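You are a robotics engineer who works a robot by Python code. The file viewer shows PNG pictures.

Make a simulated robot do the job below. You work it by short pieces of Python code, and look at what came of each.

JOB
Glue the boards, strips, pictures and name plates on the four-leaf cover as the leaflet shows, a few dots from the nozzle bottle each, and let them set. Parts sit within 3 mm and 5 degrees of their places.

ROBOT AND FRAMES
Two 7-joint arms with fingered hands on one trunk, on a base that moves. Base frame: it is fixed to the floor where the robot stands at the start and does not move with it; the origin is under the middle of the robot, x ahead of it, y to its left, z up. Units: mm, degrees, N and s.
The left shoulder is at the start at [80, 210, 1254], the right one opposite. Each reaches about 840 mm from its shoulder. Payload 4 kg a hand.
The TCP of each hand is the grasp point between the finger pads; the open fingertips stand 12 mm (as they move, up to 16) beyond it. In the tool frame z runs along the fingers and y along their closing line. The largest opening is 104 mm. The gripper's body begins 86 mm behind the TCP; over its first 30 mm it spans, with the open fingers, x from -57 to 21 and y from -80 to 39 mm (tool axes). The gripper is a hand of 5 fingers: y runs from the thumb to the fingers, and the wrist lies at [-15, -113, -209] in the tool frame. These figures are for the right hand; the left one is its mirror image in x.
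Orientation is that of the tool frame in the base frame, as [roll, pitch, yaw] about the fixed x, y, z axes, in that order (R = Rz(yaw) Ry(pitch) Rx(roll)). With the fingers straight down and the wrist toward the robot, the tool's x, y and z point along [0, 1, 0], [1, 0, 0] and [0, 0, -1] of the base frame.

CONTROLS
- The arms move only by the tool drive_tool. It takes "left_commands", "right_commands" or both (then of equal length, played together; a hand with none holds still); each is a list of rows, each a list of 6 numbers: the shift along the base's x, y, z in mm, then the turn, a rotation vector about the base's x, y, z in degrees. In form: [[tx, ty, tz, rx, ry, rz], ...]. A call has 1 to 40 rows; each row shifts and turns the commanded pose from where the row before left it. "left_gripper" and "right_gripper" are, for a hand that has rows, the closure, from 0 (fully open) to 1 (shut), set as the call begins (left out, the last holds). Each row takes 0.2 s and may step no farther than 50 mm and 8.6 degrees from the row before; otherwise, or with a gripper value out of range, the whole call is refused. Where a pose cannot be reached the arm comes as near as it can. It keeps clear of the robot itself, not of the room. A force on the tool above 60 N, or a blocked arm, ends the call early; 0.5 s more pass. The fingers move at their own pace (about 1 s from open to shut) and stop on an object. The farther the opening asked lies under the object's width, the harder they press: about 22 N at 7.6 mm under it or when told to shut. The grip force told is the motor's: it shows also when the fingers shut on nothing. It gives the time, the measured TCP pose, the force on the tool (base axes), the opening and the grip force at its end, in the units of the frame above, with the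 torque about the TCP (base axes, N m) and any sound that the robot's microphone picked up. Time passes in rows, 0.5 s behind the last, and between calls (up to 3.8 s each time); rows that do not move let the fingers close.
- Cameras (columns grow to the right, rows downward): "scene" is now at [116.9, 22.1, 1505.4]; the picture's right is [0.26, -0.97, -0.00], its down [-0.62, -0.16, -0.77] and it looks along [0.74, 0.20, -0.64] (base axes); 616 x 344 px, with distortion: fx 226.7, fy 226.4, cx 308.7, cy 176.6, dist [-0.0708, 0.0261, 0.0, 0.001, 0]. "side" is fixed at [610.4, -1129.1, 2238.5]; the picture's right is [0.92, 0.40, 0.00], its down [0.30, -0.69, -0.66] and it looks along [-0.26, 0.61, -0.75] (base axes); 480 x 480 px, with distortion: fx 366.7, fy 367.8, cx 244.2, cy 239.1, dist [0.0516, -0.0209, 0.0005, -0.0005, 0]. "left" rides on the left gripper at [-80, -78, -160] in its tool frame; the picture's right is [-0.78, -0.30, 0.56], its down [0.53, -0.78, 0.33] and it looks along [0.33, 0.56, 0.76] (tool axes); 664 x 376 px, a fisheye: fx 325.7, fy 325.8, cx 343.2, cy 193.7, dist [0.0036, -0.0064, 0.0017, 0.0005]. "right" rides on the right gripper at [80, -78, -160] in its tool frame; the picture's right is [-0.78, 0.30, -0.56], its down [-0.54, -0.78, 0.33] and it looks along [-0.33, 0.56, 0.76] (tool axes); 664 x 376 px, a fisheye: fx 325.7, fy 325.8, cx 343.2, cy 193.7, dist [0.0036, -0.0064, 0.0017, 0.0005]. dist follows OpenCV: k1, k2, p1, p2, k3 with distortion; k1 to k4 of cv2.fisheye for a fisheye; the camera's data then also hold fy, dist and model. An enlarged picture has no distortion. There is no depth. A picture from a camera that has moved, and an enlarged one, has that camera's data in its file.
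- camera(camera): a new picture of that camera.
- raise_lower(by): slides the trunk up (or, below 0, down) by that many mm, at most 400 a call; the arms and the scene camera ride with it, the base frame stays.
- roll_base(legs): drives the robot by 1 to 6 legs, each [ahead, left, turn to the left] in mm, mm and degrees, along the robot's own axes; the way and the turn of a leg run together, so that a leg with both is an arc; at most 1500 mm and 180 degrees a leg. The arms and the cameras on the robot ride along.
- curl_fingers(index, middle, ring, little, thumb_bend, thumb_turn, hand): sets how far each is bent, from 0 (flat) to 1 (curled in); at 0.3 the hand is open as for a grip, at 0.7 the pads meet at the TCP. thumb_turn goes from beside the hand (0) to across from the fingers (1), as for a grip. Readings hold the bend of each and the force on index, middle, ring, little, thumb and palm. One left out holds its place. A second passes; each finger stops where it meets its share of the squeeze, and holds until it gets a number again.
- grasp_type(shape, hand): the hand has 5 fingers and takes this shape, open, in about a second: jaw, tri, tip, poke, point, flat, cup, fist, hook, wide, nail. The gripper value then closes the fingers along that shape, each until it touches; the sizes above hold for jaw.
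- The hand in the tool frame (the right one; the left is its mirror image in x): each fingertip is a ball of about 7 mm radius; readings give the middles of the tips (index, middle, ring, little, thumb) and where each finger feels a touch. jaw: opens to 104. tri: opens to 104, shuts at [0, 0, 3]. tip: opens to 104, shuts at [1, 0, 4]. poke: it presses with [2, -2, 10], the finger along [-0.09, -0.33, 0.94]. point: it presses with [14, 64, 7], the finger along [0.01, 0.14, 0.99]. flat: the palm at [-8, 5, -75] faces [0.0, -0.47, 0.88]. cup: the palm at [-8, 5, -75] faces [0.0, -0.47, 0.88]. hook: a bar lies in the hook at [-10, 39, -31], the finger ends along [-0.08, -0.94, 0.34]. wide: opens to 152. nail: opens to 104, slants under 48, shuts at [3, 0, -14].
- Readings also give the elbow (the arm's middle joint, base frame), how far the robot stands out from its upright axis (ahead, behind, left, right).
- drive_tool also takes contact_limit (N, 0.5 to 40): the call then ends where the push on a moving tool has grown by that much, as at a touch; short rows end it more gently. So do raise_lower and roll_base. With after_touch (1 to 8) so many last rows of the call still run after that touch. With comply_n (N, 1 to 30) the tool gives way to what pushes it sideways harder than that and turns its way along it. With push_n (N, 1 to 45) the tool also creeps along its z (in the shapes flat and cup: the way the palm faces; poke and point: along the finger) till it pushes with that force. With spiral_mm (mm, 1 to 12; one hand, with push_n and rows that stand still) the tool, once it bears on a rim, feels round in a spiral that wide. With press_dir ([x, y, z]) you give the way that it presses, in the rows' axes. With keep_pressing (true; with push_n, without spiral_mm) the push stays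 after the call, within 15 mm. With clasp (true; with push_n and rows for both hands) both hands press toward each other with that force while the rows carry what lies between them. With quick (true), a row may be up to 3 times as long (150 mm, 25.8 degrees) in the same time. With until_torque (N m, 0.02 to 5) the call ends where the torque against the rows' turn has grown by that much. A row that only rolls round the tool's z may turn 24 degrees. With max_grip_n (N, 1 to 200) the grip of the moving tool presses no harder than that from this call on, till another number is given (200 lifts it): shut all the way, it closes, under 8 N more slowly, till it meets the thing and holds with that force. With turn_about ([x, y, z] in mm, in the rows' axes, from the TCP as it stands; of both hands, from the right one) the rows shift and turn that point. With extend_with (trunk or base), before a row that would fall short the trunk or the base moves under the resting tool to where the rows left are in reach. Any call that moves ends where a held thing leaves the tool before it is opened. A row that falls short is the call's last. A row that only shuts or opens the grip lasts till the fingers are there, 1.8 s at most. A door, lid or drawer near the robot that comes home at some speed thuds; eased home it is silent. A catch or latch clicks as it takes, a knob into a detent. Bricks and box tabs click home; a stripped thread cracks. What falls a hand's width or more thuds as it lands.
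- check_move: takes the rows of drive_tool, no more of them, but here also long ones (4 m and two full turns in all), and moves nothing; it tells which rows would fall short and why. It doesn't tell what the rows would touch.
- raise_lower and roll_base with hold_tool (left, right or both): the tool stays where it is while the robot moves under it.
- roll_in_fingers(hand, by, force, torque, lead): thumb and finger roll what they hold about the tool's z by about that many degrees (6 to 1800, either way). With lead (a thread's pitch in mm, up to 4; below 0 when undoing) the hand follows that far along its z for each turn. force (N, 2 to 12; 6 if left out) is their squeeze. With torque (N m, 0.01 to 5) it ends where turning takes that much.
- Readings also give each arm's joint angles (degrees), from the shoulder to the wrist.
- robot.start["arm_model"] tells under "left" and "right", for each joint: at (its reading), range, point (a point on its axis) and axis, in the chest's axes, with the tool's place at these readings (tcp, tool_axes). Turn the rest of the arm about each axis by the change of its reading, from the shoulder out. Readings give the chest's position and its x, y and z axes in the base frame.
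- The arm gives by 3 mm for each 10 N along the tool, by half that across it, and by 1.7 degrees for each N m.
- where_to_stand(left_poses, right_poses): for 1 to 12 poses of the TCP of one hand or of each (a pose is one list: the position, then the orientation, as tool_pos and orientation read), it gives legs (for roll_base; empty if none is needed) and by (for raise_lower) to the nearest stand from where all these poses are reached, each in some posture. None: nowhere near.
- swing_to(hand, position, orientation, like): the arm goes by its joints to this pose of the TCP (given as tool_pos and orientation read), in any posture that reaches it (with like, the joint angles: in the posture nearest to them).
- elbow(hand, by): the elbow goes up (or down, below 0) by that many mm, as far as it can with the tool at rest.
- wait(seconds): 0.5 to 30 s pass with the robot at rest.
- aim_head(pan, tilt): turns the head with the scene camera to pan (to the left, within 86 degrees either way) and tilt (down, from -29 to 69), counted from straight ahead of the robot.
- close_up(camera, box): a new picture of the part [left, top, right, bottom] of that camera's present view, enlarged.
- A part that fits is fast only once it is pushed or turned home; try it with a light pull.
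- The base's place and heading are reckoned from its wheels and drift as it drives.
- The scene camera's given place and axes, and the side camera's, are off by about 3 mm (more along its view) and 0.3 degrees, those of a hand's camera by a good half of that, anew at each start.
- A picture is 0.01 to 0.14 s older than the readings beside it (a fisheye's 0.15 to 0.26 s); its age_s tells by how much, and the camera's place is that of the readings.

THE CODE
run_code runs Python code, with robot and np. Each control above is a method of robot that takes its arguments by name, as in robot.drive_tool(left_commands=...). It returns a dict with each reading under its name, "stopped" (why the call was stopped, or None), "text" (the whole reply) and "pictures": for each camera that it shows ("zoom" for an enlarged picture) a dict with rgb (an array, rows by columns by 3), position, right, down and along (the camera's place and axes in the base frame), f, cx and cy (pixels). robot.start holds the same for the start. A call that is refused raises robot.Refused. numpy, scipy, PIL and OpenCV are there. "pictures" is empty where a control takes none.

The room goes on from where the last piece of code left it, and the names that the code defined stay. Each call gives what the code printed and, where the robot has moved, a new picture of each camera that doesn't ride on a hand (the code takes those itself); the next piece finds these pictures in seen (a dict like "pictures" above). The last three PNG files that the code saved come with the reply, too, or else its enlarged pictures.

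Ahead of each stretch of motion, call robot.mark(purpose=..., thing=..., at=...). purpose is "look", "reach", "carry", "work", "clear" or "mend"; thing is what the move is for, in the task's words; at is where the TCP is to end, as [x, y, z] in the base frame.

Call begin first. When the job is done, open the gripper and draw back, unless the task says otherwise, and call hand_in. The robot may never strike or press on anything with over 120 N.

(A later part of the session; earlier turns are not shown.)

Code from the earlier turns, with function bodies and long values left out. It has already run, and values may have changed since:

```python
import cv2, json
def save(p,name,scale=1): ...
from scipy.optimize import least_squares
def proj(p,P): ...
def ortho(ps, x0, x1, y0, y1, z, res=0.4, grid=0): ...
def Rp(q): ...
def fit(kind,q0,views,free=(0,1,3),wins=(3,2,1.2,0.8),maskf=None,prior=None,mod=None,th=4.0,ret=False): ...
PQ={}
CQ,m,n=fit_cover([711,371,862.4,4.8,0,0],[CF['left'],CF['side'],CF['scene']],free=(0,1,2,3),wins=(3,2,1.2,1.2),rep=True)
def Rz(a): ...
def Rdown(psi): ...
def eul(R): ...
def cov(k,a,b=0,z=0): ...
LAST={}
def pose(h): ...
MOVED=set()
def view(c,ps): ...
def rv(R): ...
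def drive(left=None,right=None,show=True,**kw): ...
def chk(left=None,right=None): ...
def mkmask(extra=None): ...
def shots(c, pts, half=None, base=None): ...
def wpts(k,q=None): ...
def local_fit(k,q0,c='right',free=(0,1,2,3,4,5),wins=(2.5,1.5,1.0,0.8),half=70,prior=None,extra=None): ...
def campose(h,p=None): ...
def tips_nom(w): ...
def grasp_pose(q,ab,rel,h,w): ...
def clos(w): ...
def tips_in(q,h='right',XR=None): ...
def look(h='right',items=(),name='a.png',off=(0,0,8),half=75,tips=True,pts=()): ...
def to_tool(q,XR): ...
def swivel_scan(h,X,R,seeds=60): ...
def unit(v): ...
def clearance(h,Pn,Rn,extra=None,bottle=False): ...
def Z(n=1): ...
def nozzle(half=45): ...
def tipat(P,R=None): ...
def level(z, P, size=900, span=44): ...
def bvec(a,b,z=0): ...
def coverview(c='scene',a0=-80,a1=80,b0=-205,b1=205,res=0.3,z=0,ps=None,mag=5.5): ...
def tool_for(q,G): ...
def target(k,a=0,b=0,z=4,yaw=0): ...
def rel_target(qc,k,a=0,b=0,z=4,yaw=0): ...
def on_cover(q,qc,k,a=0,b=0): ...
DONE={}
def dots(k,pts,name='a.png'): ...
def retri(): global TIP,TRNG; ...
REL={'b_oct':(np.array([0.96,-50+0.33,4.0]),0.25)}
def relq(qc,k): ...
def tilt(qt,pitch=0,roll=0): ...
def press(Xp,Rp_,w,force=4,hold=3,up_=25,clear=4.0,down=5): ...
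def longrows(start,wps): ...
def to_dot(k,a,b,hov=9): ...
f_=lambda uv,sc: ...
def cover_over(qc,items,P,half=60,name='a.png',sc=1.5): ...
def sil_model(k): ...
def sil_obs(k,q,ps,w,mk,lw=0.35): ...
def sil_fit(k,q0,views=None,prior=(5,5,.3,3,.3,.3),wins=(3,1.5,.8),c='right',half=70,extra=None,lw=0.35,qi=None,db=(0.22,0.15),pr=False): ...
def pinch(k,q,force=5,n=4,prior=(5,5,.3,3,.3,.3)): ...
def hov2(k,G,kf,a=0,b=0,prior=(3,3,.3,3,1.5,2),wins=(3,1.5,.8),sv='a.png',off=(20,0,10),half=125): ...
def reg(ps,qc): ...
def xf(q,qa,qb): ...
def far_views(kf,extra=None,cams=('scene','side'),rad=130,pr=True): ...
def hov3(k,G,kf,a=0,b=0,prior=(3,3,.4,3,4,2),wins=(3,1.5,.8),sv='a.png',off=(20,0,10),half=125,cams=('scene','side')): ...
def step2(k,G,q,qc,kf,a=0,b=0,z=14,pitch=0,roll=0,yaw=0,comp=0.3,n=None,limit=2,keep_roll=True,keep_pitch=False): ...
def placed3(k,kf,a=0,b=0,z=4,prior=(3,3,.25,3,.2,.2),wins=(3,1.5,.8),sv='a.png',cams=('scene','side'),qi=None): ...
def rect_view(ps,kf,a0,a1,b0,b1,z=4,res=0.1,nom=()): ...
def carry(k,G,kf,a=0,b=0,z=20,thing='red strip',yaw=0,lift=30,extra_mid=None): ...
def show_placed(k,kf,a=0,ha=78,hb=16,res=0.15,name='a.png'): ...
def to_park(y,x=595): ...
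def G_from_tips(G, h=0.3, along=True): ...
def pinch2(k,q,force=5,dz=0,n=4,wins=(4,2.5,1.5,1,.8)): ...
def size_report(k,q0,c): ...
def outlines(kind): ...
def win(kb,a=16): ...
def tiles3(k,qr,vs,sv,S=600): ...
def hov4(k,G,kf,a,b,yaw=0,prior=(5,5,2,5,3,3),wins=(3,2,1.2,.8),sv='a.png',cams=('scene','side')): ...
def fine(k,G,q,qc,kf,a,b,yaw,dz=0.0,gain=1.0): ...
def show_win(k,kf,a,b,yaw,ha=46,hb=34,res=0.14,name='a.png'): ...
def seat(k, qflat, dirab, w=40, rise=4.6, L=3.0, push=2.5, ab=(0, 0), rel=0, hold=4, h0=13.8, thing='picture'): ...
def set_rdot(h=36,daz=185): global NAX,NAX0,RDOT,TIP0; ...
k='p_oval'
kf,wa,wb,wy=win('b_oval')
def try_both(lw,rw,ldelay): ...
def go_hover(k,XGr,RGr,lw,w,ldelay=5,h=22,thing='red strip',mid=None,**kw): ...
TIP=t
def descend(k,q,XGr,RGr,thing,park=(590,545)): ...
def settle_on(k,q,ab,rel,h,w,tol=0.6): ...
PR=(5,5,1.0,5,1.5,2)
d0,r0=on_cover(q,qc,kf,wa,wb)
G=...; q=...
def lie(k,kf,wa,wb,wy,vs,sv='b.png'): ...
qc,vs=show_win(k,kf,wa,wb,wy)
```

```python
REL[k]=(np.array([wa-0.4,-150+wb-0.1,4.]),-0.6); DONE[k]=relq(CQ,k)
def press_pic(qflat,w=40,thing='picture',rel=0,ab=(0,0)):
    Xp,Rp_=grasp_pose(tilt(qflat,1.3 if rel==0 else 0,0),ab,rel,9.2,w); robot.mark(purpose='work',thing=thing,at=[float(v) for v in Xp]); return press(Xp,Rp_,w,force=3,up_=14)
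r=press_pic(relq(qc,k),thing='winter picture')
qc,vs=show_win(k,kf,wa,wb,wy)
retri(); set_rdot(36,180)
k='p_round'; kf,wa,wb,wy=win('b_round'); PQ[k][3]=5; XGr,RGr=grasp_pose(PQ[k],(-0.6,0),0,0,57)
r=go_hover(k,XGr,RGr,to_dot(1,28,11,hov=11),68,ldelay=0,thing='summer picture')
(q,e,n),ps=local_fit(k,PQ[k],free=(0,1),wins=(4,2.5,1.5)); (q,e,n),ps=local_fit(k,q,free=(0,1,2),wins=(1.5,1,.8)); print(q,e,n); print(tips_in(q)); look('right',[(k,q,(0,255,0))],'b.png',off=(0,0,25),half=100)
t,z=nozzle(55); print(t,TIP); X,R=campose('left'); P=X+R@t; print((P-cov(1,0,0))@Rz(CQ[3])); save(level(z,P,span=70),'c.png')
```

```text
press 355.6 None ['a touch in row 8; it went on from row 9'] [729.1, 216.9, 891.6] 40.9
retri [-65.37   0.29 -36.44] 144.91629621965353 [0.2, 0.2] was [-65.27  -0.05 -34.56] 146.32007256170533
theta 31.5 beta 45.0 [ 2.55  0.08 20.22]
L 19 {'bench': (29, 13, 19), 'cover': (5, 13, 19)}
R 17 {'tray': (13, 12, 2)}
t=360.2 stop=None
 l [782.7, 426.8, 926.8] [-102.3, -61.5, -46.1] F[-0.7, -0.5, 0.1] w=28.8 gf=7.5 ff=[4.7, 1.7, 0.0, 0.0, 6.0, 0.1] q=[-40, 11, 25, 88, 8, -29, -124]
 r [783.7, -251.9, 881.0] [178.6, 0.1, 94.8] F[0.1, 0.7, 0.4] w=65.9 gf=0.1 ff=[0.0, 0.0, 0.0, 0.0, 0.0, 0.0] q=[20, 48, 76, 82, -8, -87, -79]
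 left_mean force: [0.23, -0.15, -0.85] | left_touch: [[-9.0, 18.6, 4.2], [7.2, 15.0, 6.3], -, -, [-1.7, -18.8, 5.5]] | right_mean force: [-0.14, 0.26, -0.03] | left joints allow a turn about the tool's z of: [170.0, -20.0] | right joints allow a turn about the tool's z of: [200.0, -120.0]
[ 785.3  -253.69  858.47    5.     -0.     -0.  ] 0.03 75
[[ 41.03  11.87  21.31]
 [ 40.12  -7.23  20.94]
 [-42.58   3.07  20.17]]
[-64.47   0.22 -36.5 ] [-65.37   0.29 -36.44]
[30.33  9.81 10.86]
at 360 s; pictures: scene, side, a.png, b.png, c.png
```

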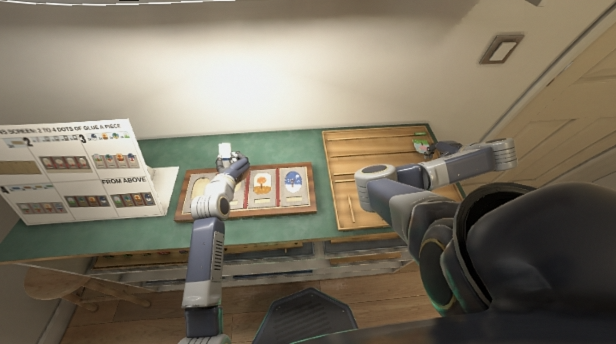

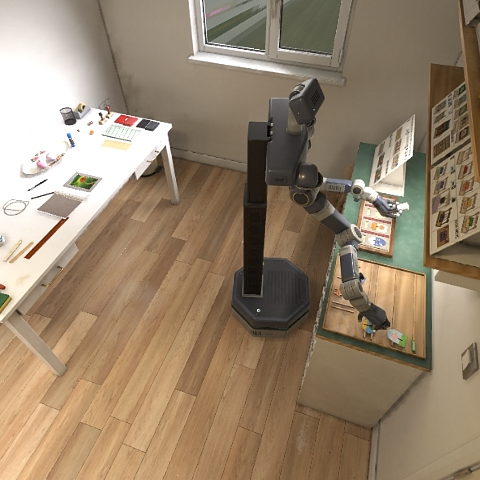

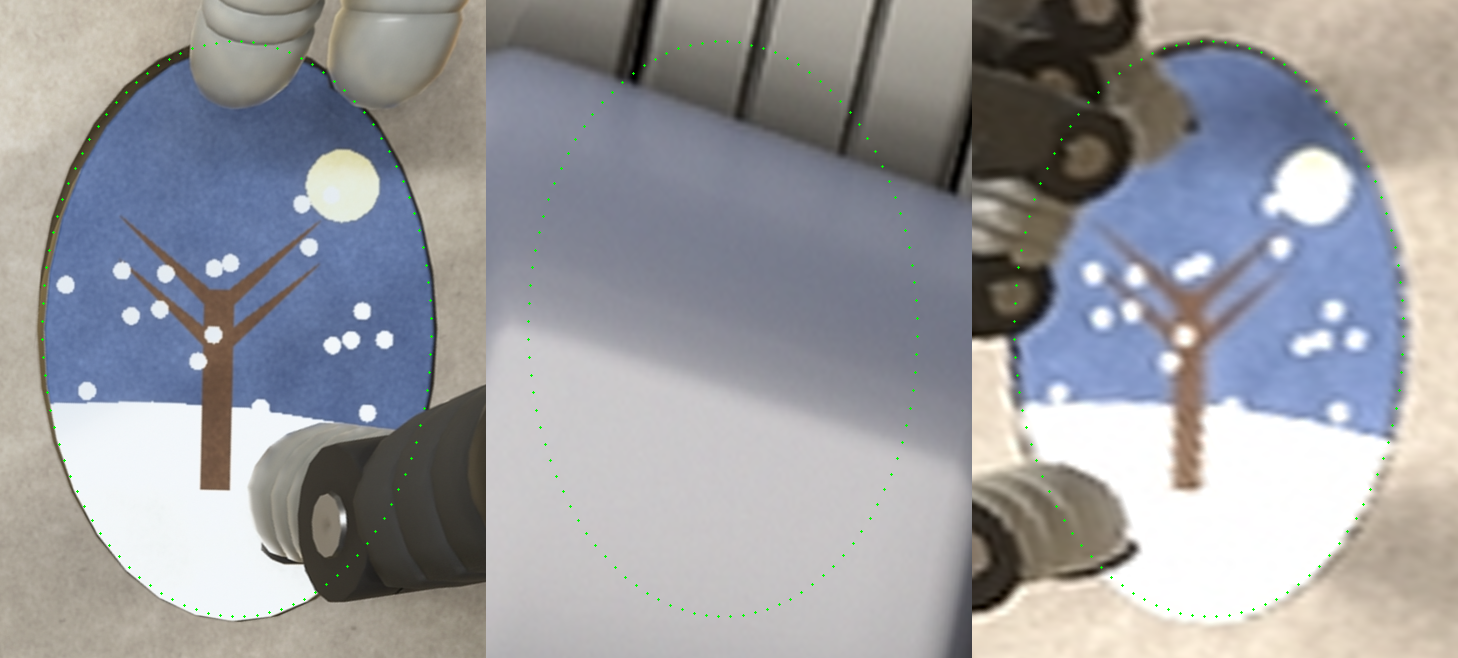

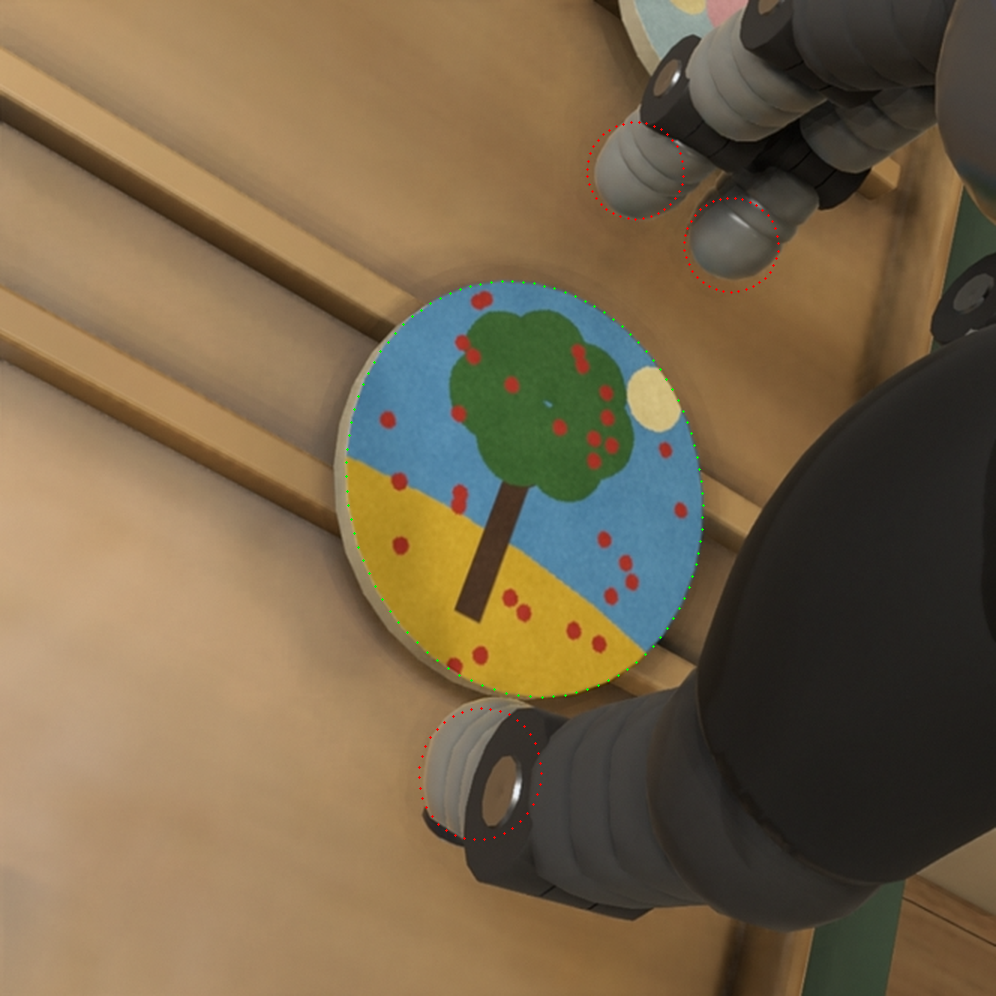

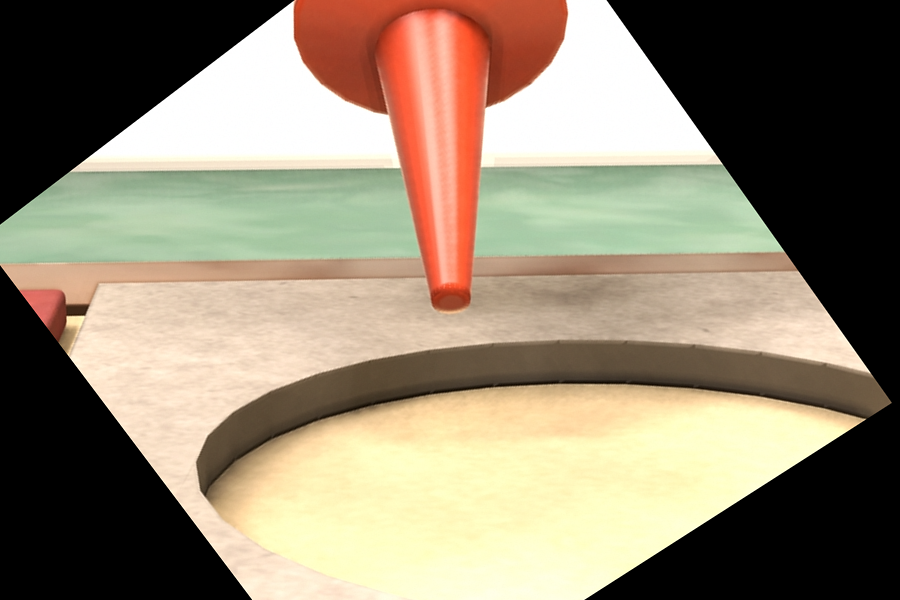

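```python
def part_view(ps,q,ha,hb,res=0.1):
    A,B=np.meshgrid(np.arange(ha,-ha,-res),np.arange(hb,-hb,-res),indexing='ij'); W=np.stack([A,B,0*A],-1).reshape(-1,3)@Rp(q).T+q[:3]; acc=np.zeros(A.shape+(3,),np.float32); w=np.zeros(A.shape,np.float32)
    for p in ps:
        uv=proj(p,W).astype(np.float32); H,Wd=p['rgb'].shape[:2]; u=uv[:,0].reshape(A.shape); v=uv[:,1].reshape(A.shape); ww=np.clip(np.minimum(np.minimum(u,Wd-1-u),np.minimum(v,H-1-v)),0,40)**2; acc+=cv2.remap(p['rgb'],u,v,cv2.INTER_CUBIC)*ww[...,None]; w+=ww
    return (acc/np.maximum(w,1e-6)[...,None]).clip(0,255).astype(np.uint8)
def trunk_yaw(ps,q,a0=-19.5,a1=-3):
    im=part_view(ps,q,32,32).astype(float); A=[];B=[]
    for a in np.arange(a0,a1,.3):
        row=im[int((32-a)/.1)-1:int((32-a)/.1)+2,230:410].mean(0); lum=row@[.3,.6,.1]; lo=np.percentile(lum,8); hi=np.median(lum); w=np.clip((hi-lum)/(hi-lo),0,1); w[w<.3]=0; A.append(a); B.append(32-(230+(w*np.arange(180)).sum()/w.sum())*.1)
    s=least_squares(lambda v:v[0]+v[1]*np.array(A)-B,[0,0],loss='cauchy',f_scale=.05); return np.degrees(np.arctan(s.x[1])),s.x[0],im.astype(np.uint8)
dy,b0,im=trunk_yaw(ps,q); print(dy,b0); save(im,'b.png'); q[3]+=dy; PQ[k]=q.copy()
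TIP=t; X,R=campose('left'); robot.mark(purpose='work',thing='glue dots for the summer picture',at=[float(v) for v in tipat(cov(1,4,0,2))])
_drive=drive
def drive(left=None,right=None,show=True,**kw):
    global LFORCE
    if left is not None and right is None and LFORCE: kw.update(left_gripper=1.0,max_grip_n=LFORCE); LFORCE=None
    return _drive(left,right,show,**kw)
LFORCE=11
dots(1,[(28,11),(28,-13),(4,-1)])
```

```text
0.25560638102111644 2.8904389226577343
dot 1 28 11 tip [31.37 11.64  2.63] score 0.04 (before 0.01) False t=361.3 [0.18, 0.08, -0.44] TIP [-64.46   0.23 -36.51]
dot 1 28 11 tip [30.78 11.49  0.82] score 0.04 (before 0.01) False t=362.2 [-0.09, -0.27, -0.76] TIP [-64.46   0.23 -36.51]
dot 1 28 11 tip [32.19 10.25 -0.45] score 0.30 (before 0.01) True t=363.1 [-0.29, -0.13, -0.59] TIP [-64.46   0.23 -36.51]
dot 1 28 -13 tip [ 30.44 -13.32   0.55] score 0.33 (before -0.00) True t=365.3 [-0.05, 0.15, -1.03] TIP [-63.47  -0.55 -36.14]
dot 1 4 -1 tip [ 5.91 -1.44  1.82] score 0.24 (before 0.04) True t=367.6 [0.07, -0.27, -0.56] TIP [-64.5    0.66 -36.78]
at 368 s; pictures: scene, side, b.png, a.png
```

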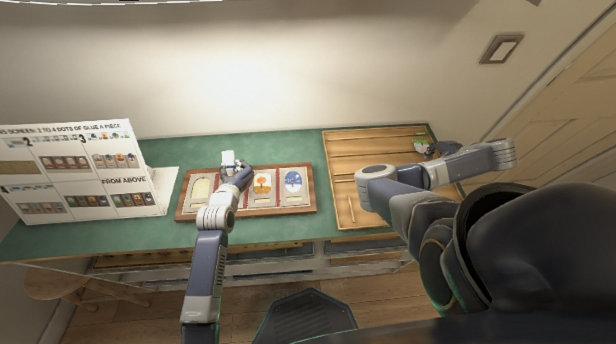

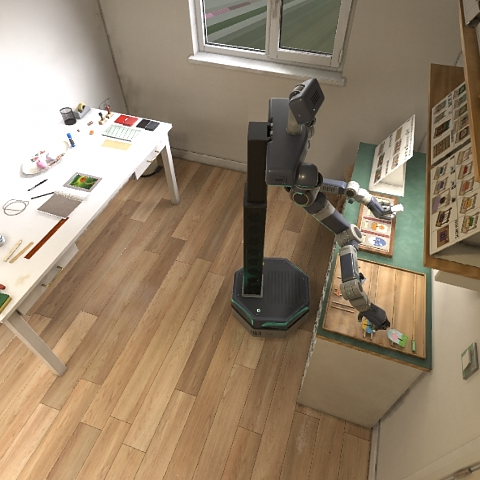

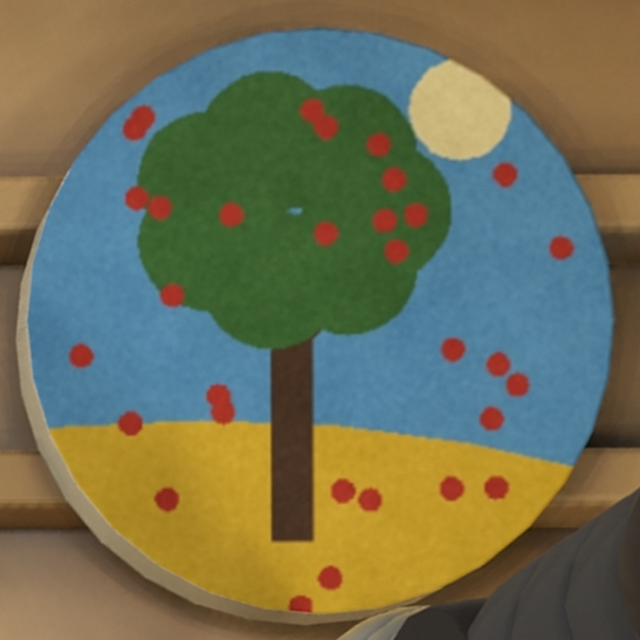

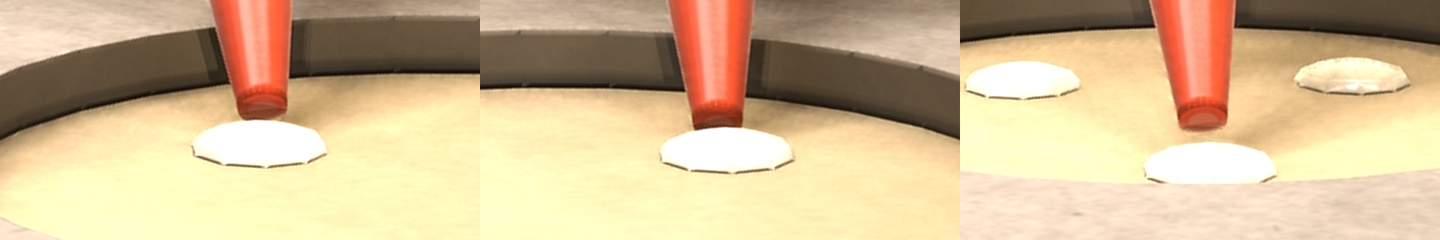

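```python
(q,e,n),ps=local_fit(k,q,free=(0,1,2),wins=(3,1.5,1,.8)); print(q,e,n)
XGr,RGr=grasp_pose(q,(-0.6,0),0,0.0,57); r=descend(k,q,XGr,RGr,'summer picture')
(q,e,n),ps=local_fit(k,q,free=(0,1,2),wins=(3,1.5,1,.8)); print(q,e,n); print(tips_in(q)); save(coverview('scene',-40,80,-10,110,0.2),'c.png'); retri()
settle_on(k,q,(-0.6,0),0,0.2,57,tol=0.8)
r=drive(right=Z(4),right_gripper=1.0,max_grip_n=5,show=False); print('grip',r['clock'],r['right_grip_width'],r['right_finger forces'],r.get('right_touch'),r['right_mean force'])
XR=campose('right'); (q,e,n),ps=local_fit(k,q,free=(0,1,2),wins=(4,2.5,1.5,1,.8)); dy,b0,im=trunk_yaw(ps,q); q[3]+=dy; print(q,e,n,dy,b0); print(tips_in(q)); G=to_tool(q,XR); MOVED.add(k)
look('right',[(k,q,(0,255,0))],'b.png',off=(0,0,5),half=100,tips=False)
```

```text
[ 785.47 -254.04  858.4     5.26   -0.     -0.  ] 0.03 76
[  0.61  -2.53 -20.4 ] [ 0.13 -0.04  0.33]
L 19 {'leaflet': (22, 6, 24)}
R 12 {'bench': (8, 3, 2), 'tray': (-9, 3, 2)}
t=371.6 stop=None
 l [579.1, 658.5, 995.9] [150.5, -22.6, 78.3] F[-0.1, 0.1, -0.9] w=28.1 gf=10.4 ff=[6.0, 3.0, 0.0, 0.0, 8.7, 0.0] q=[-3, 23, 58, 104, 47, -94, -89]
 r [784.5, -254.6, 862.8] [178.3, -0.3, 95.2] F[-0.7, 0.8, -0.4] w=65.9 gf=0.0 ff=[0.0, 0.0, 0.1, 0.0, 0.1, 0.1] q=[21, 47, 78, 79, -8, -85, -81]
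 left_mean force: [-0.01, 0.17, -0.78] | left_touch: [[-9.5, 16.8, 4.4], [5.7, 15.4, 9.1], -, -, [-0.2, -19.2, 4.9]] | right_mean force: [0.17, 0.01, 0.18] | left joints allow a turn about the tool's z of: [200.0, -40.0] | right joints allow a turn about the tool's z of: [190.0, -100.0]
[ 785.17 -254.36  858.07    5.26   -0.     -0.  ] 0.03 71
[[ 41.46   9.28   2.71]
 [ 40.58  -9.82   2.2 ]
 [-42.12   0.35   0.92]]
retri [-64.18   0.35 -37.44] 144.23045110224373 [0.2, 0.2] was [-64.5    0.66 -36.78] 144.91629621965353
adjust [-0.05 -0.05 -1.49]
grip 374.5 52.8 [3.0, 2.2, 0.0, 0.0, 4.6, 0.0] [[7.2, 29.1, 4.2], [-6.7, 29.6, 4.3], None, None, [1.0, -29.4, 3.0]] [0.11, 0.0, 0.49]
[ 784.42 -254.47  858.48    4.57   -0.     -0.  ] 0.03 48 -0.6808148865608143 2.8769773305201016
[[ 33.06   9.74   0.47]
 [ 34.17  -8.55   0.71]
 [-34.53  -0.38  -0.52]]
at 374 s; pictures: scene, side, c.png, b.png
```

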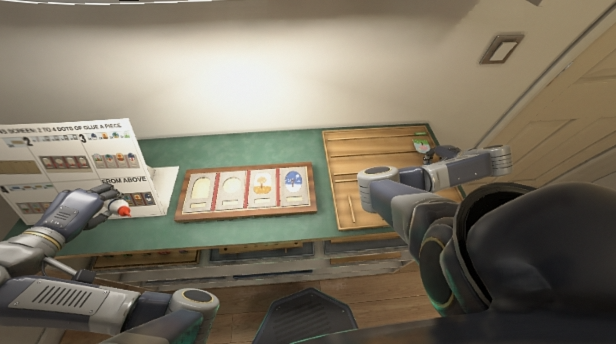

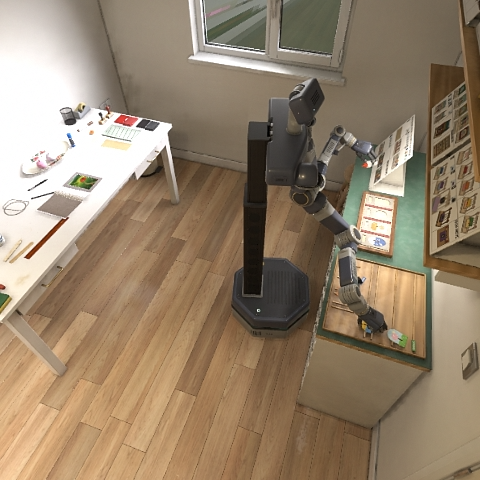

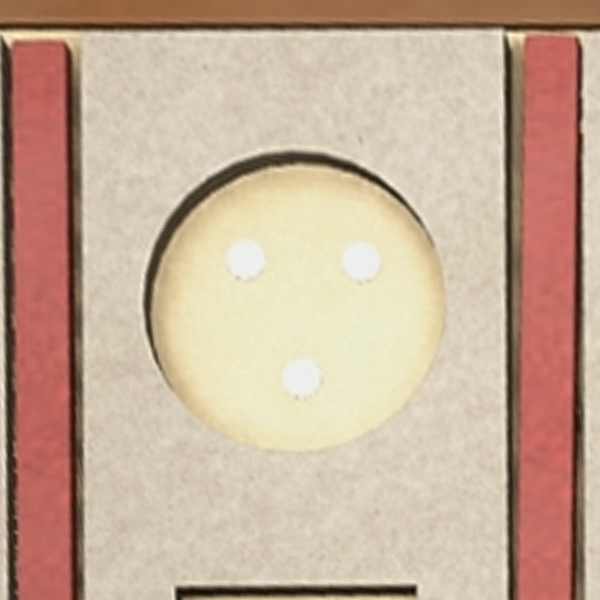

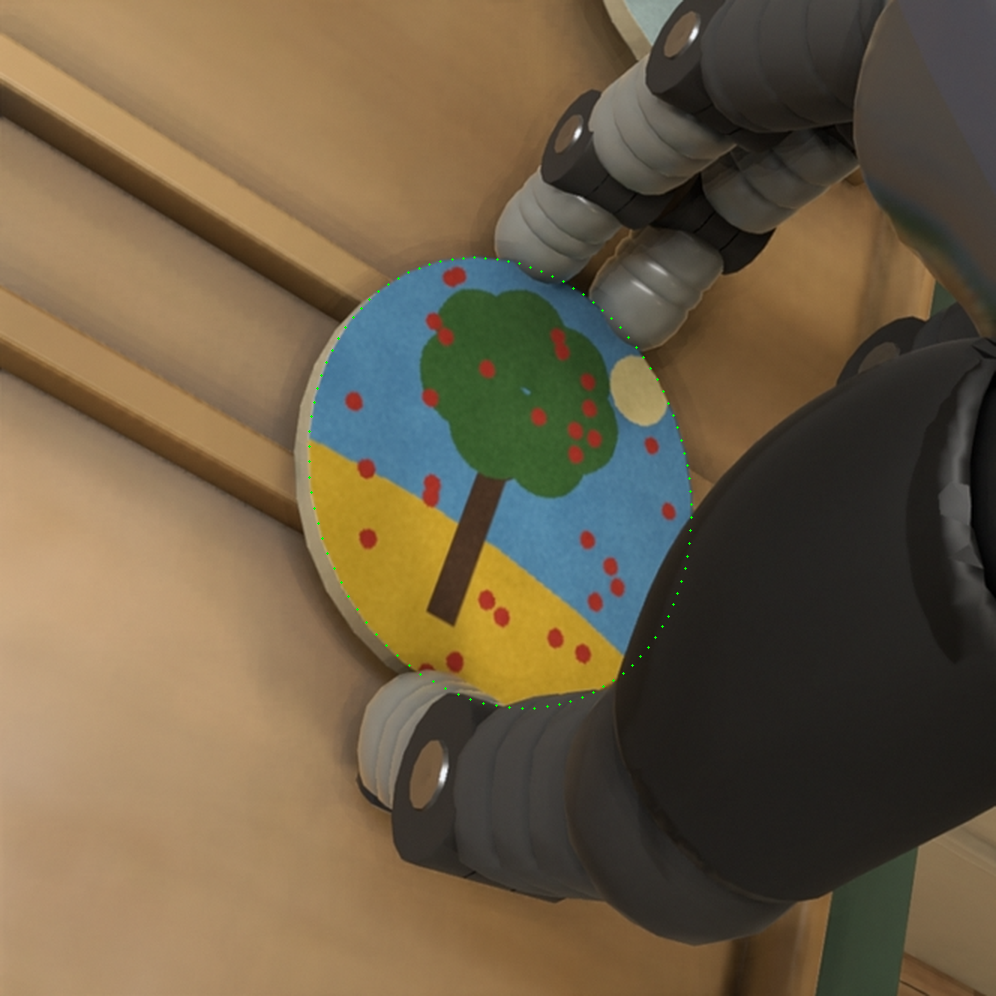

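```python
wy=0.0
r=carry(k,G,kf,wa,wb,z=18.5,thing='summer picture',yaw=wy)
def hov5(k,G,*a,**kw):
    G,q,qc=hov4(k,G,*a,prior=(5,5,1.0,0.05,1.5,2),**kw); ps=view('right',shots('right',wpts(k,q)[::3],70)); dy,b0,im=trunk_yaw(ps,q); q[3]+=dy; print(' trunk',dy,b0,'yaw',on_cover(q,qc,kf)[1][2]); return to_tool(q,campose('right')),q,qc
G,q,qc=hov5(k,G,kf,wa,wb,wy)
step2(k,G,q,qc,kf,wa-0.7,wb,z=14.0,yaw=wy,pitch=1.3,comp=0); G,q,qc=hov5(k,G,kf,wa,wb,wy)
d0,r0=on_cover(q,qc,kf,wa,wb)
if np.linalg.norm(d0[:2])>0.45:
    fine(k,G,q,qc,kf,wa,wb,wy,dz=0.5 if LAST['right_mean force'][2]>0.6 else min(0,13.8-d0[2])); G,q,qc=hov5(k,G,kf,wa,wb,wy)
```

```text
23 {'bench': (29, 17, 2), 'cover': (5, 17, 2)}
t=379.5 stop=None
 l [578.4, 658.9, 996.0] [150.6, -22.7, 78.3] F[0.7, -0.9, -0.5] w=27.4 gf=11.2 ff=[6.1, 2.5, 0.1, 0.0, 8.4, 0.1] q=[-3, 22, 58, 104, 47, -94, -89]
 r [714.7, 417.1, 882.3] [178.2, -0.2, 95.2] F[0.0, 0.0, -0.6] w=52.6 gf=4.9 ff=[2.7, 2.3, 0.1, 0.0, 4.9, 0.0] q=[-77, 65, 89, 66, -87, -46, 33]
 left_mean force: [0.15, 0.18, -0.9] | left_touch: [[-10.6, 16.8, 4.3], [6.7, 15.2, 10.0], -, -, [-1.0, -19.1, 4.0]] | right_mean force: [0.04, -0.1, -0.11] | right_touch: [[6.0, 27.9, 4.9], [-7.2, 29.5, 4.7], -, -, [-0.4, -28.2, 3.1]] | right joints allow a turn about the tool's z of: [60.0, -140.0]
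cover [-1.26 -2.26 -0.06 -0.04 -0.05 -0.05] 0.047 (10, 525)
 one view  [-1.59  1.85 16.69] [-1.45  1.02 -0.17] 0.03 50
 all views [-1.21  1.59 15.99] [-1.49  0.64 -0.17] 0.05 95 shift [-0.24  0.08  0.74] turn [ 0.67 -1.43 -0.05] tips [ 1.84  1.63 -0.17]
 trunk 0.44218941911556686 2.938938646890665 yaw 0.26897634387859765
cmd [ 0.68 -1.54 -1.99] [-0.06  0.66 -0.28] got [ 2.65 -1.5  -1.27] [-0.04  0.92  0.06] F [0.13, -0.09, 0.04] [[6.8, 28.7, 5.1], [-7.3, 28.1, 5.0], None, None, [0.2, -27.5, 2.8]] t=381.2
cover [-0.11 -2.57 -0.49 -0.    0.05  0.05] 0.063 (0, 450)
 one view  [ 0.13  0.34 15.07] [-1.66  1.52  0.31] 0.03 52
 all views [ 0.22  0.28 14.9 ] [-1.66  1.44  0.31] 0.04 74 shift [-0.03  0.09  0.18] turn [-0.01 -0.1  -0.  ] tips [2.03 1.78 0.02]
 trunk 0.08061030189674757 2.8897184990379188 yaw 0.3892683138603621
at 381 s; pictures: scene, side, a.png
```

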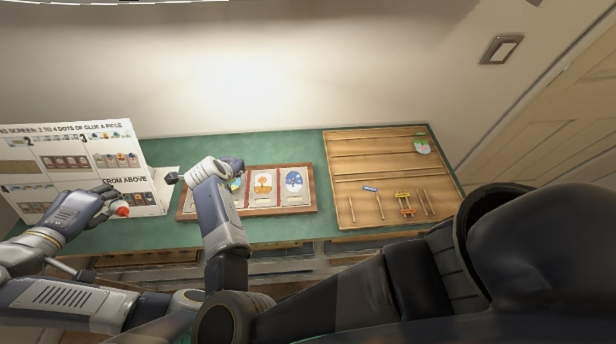

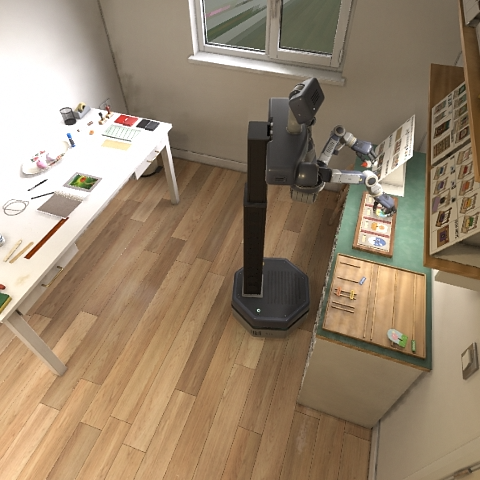

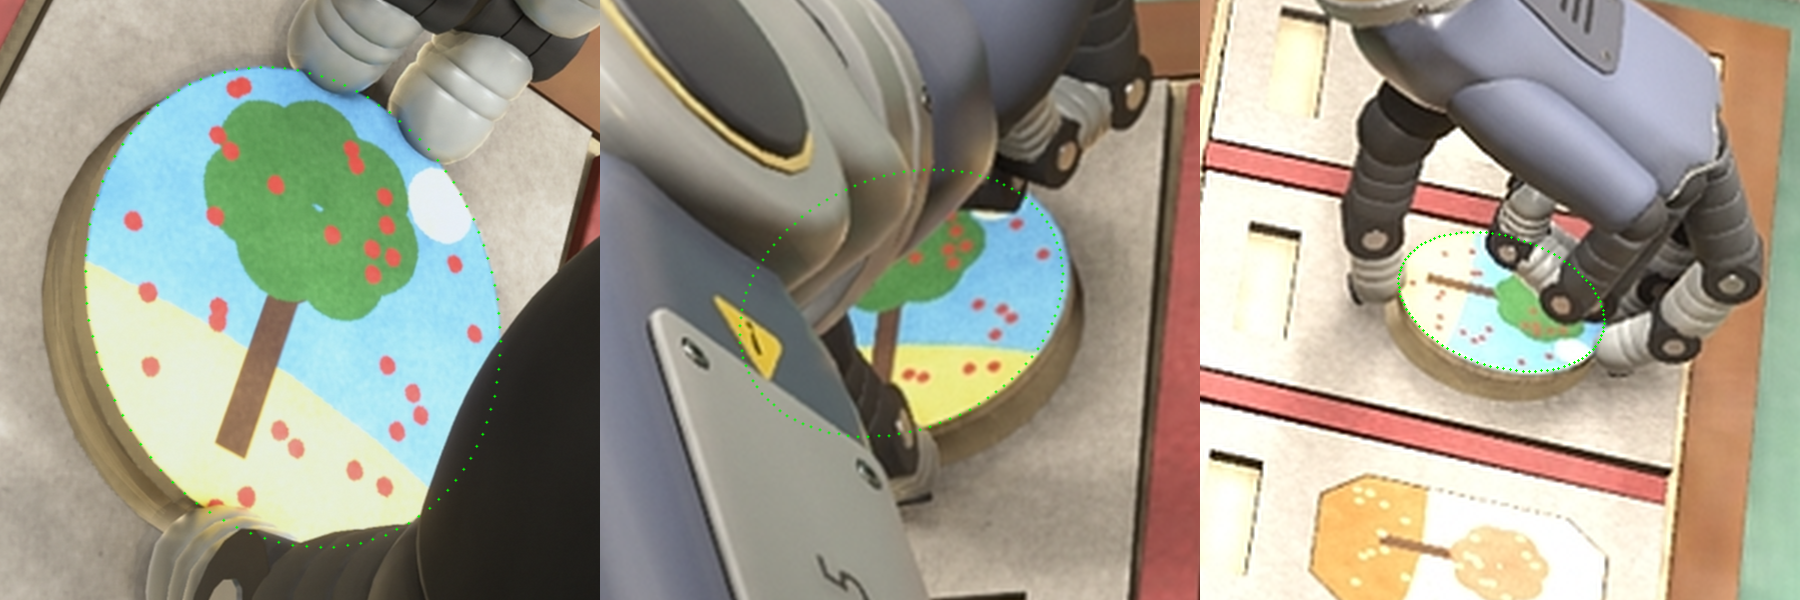

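```python
robot.mark(purpose='clear',thing='summer picture',at=[float(v) for v in pose('right')[0]]); r=drive(right=Z(3),right_gripper=clos(61),show=False)
qc,vs=show_win(k,kf,wa,wb,wy,ha=36); look('right',[],'b.png',off=(0,0,12),half=90,tips=False)
```

```text
at 383 s; pictures: scene, side, a.png, b.png
```

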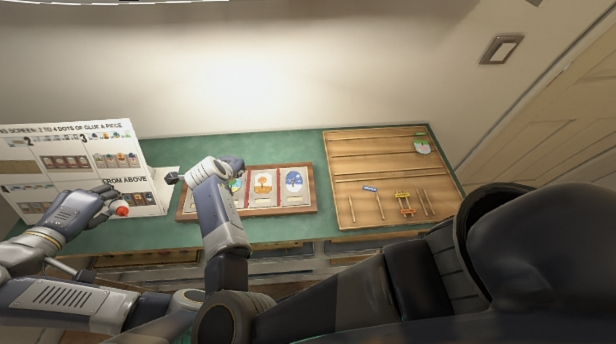

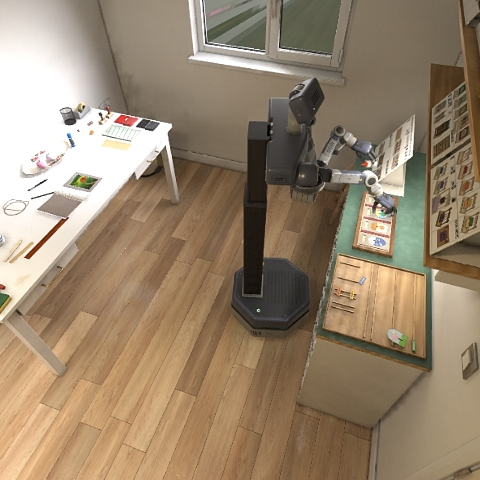

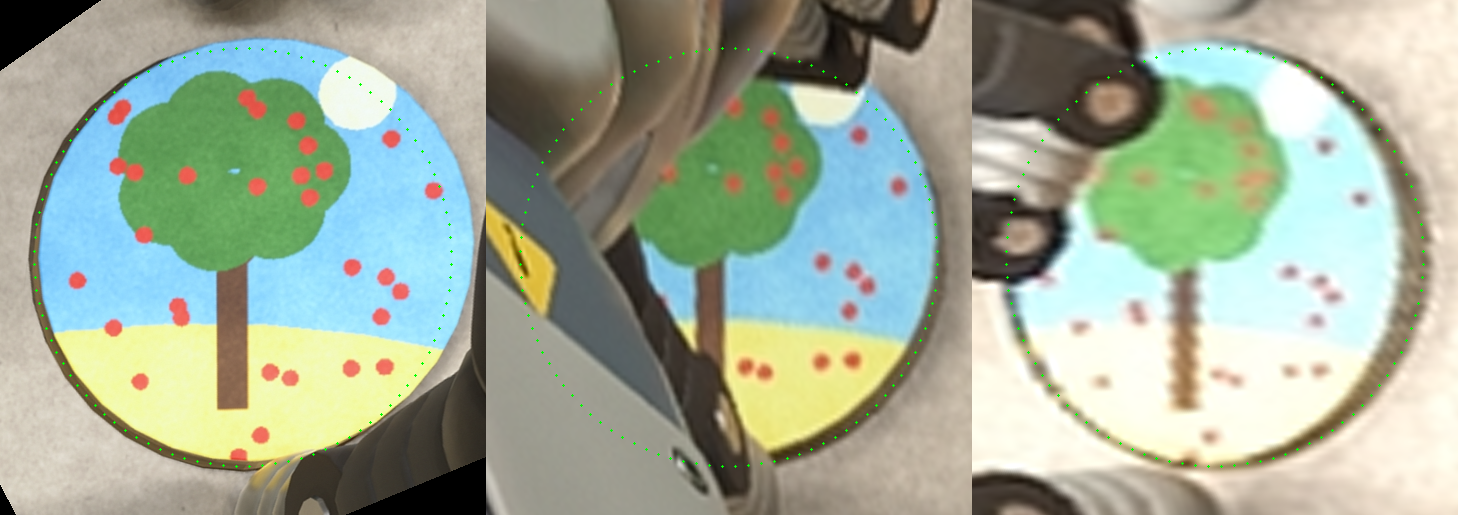

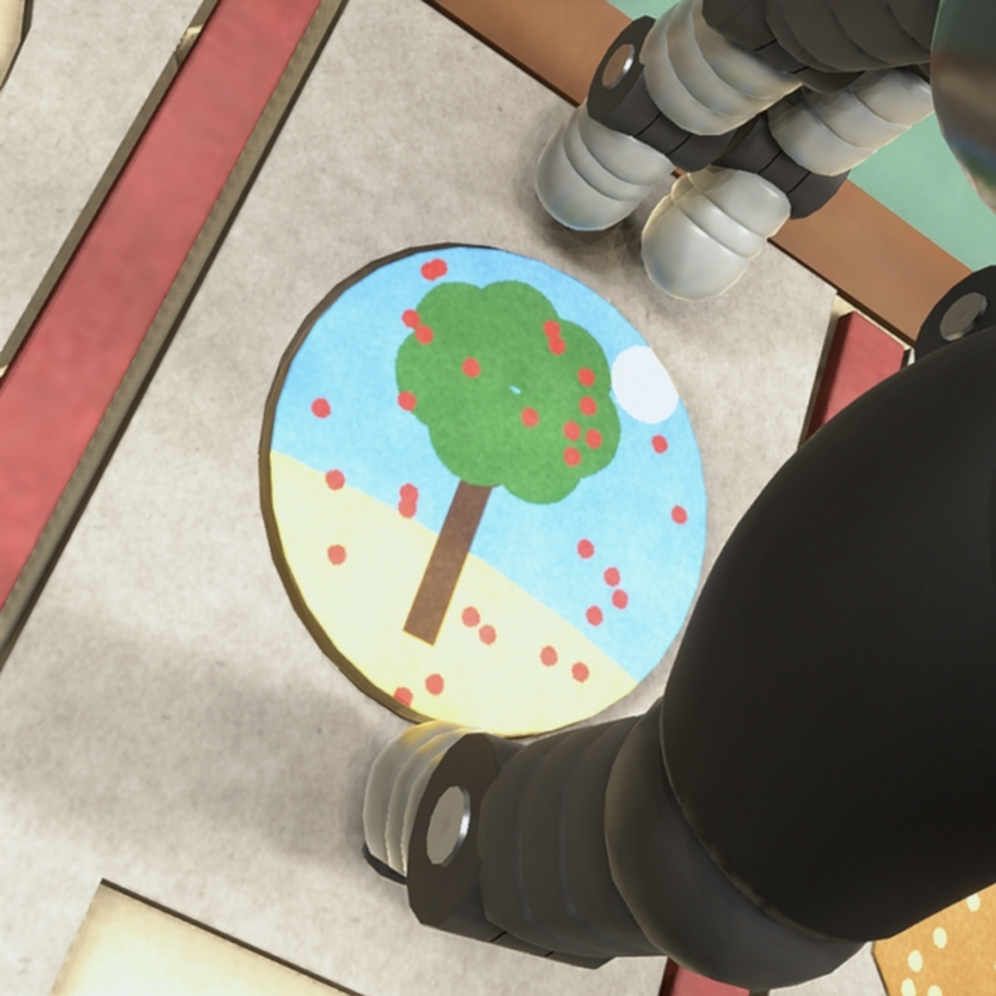

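```python
def seat(k,qflat,dirab,w=30,rise=3.5,L=3.0,push=2.5,ab=(15,0),rel=0,hold=3,h0=13.6,thing='picture'):
    Xp,Rp_=grasp_pose(qflat,ab,rel,h0,w); X,R=campose('right'); u=bvec(*unit(np.array(dirab,float))) if L else np.zeros(3)
    robot.mark(purpose='work',thing=thing,at=[float(v) for v in Xp+u*L-[0,0,4.5]])
    drive(right=np.array([[0,0,rise*.6,0,0,0],[0,0,rise*.4,0,0,0]]),show=False)
    d=Xp-u*L/2-(X+[0,0,rise]); rr=rv(Rp_@R.T); n=int(max(3,np.ceil(np.linalg.norm(d)/6)))
    drive(right=np.tile(np.r_[d,rr]/n,(n,1)),right_gripper=clos(w),max_grip_n=10,show=False)
    r=drive(right=np.vstack([np.tile([0,0,-1,0,0,0],(5,1)),np.tile(np.r_[u*L/3-[0,0,.3],0,0,0],(3,1))]),contact_limit=1.5,after_touch=3,show=False); print(r['stopped'],r['right_wrist_force'],r['right_finger forces'])
    r=drive(right=Z(hold),push_n=push,show=False); print(r['clock'],r['right_mean force'],r['right_finger forces']); return r
qflat=rel_target(qc,kf,wa,wb,4,wy); print(tips_in(qflat))
r=seat(k,qflat,(0.15,1),thing='summer picture')
qc,vs=show_win(k,kf,wa,wb,wy,ha=36); print(tips_in(rel_target(qc,kf,wa,wb,4,wy)))
```

```text
[[ 37.61   8.54  12.  ]
 [ 38.28 -10.55  12.16]
 [-38.11  -1.45  11.8 ]]
None [-0.3, -0.6, 1.6] [0.0, 0.0, 0.0, 0.0, 1.9, 0.0]
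388.0 [0.02, -0.44, 1.44] [0.0, 0.1, 0.0, 0.0, 3.8, 0.0]
[[38.95 10.17  8.48]
 [38.94 -7.73  9.18]
 [-4.78  2.26  8.67]]
at 388 s; pictures: scene, side, a.png
```

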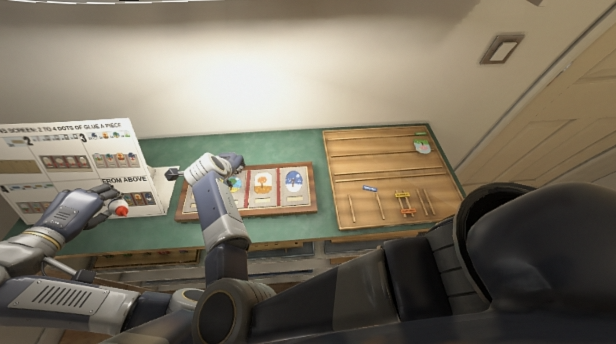

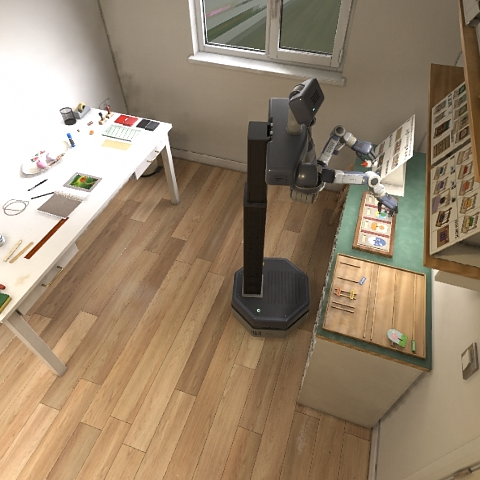

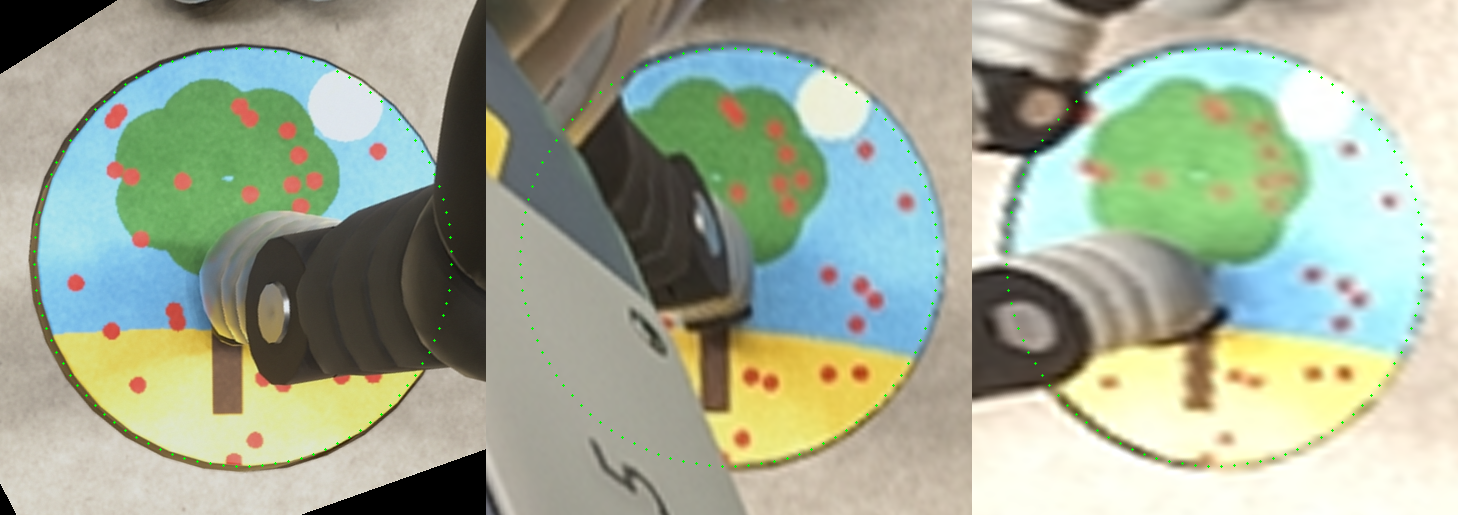

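```python
REL[k]=(np.array([wa,50+wb-0.3,4.]),0.3); DONE[k]=relq(CQ,k); retri(); print(LAST['left_touch'],LAST['left_finger forces'],LAST['left_fingertips'])
k='p_arch'; print(PQ[k])
def qlev(q,f=0.5): return np.r_[q[:4],q[4]*f,q[5]]
XGr,RGr=grasp_pose(qlev(PQ[k]),(3,0),90,0.5,54.5); print(XGr,eul(RGr),((tips_nom(54.5)@RGr.T+XGr)-PQ[k][:3])@Rp(PQ[k]))
X,R=campose('right'); print(clearance('right',[XGr],[RGr]))
Gp=to_tool(PQ[k],(XGr,RGr)); XT,RT=tool_for(target(0,16,0,18),Gp); print(XT,eul(RT),clearance('right',[XT],[RT]))
lr=longrows((X,R),[(X+[0,0,50],R),(XGr+[-60,200,70],Rdown(-50)),(XGr+[0,0,40],RGr),(XGr,RGr),(XGr+[0,0,40],RGr),(XGr+[-60,200,70],Rdown(-30)),(XT+[30,-200,50],Rdown(50)),(XT,RT)]); print(chk(right=lr)[:500])
print([(round(m),q_.round()) for m,q_ in swivel_scan('right',XGr,RGr,40)[:5]])
W=np.array([[x,y,858] for x in(840,900,980) for y in(-310,-260,-210)]); 
save(np.hstack([ortho(view(c,shots(c,W)),840,985,-320,-210,855,0.2,10) for c in('scene','side')]),'b.png')
```

```text
retri [-58.16  -0.27 -44.56] 138.79828688446597 [0.5, 0.5] was [-64.18   0.35 -37.44] 144.23045110224373
[[-9.9, 17.0, 5.0], [4.8, 15.0, 9.9], None, None, [-0.8, -18.8, 5.0]] [6.3, 2.8, 0.0, 0.0, 8.4, 0.1] [[-8.8, 22.2, 4.4], [9.5, 18.3, 4.3], [25.8, -5.3, -65.3], [37.5, -6.1, -69.8], [0.0, -22.0, 3.1]]
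[ 894.61 -255.29  855.8   173.32   -7.94    2.23]
[ 891.99 -255.13  860.  ] [176.27   3.97  -6.68] [[ -5.76  34.28   0.9 ]
 [ 12.    34.23  -0.33]
 [  2.93 -34.67   0.29]]
{'bench': (5, 0, 2), 'tray': (-9, 0, 2), 'wall': (8, 0, 18)}
[711.23 517.71 882.86] [ 178.51   -3.96 -175.48] {'bench': (29, 0, 1), 'cover': (5, 0, 1)}
every row is in reach
right fingertips at the last pose, as now bent (base frame): [[702.0, 539.0, 878.0], [720.0, 540.0, 876.0], [742.0, 511.0, 933.0], [754.0, 511.0, 938.0], [714.0, 496.0, 877.0]]
[(24, array([ 21.,  63.,  59.,  26., -94., -73.,  82.])), (24, array([ 45.,  64., -63.,  26.,  15., -86.,  99.])), (24, array([  20.,   68.,   84.,   26., -118.,  -68.,   84.])), (24, array([ 31.,  58.,  10.,  26., -50., -82.,  86.])), (24, array([ 23.,  61.,  45.,  26., -81., -76.,  83.]))]
at 388 s; pictures: scene, side, b.png
```

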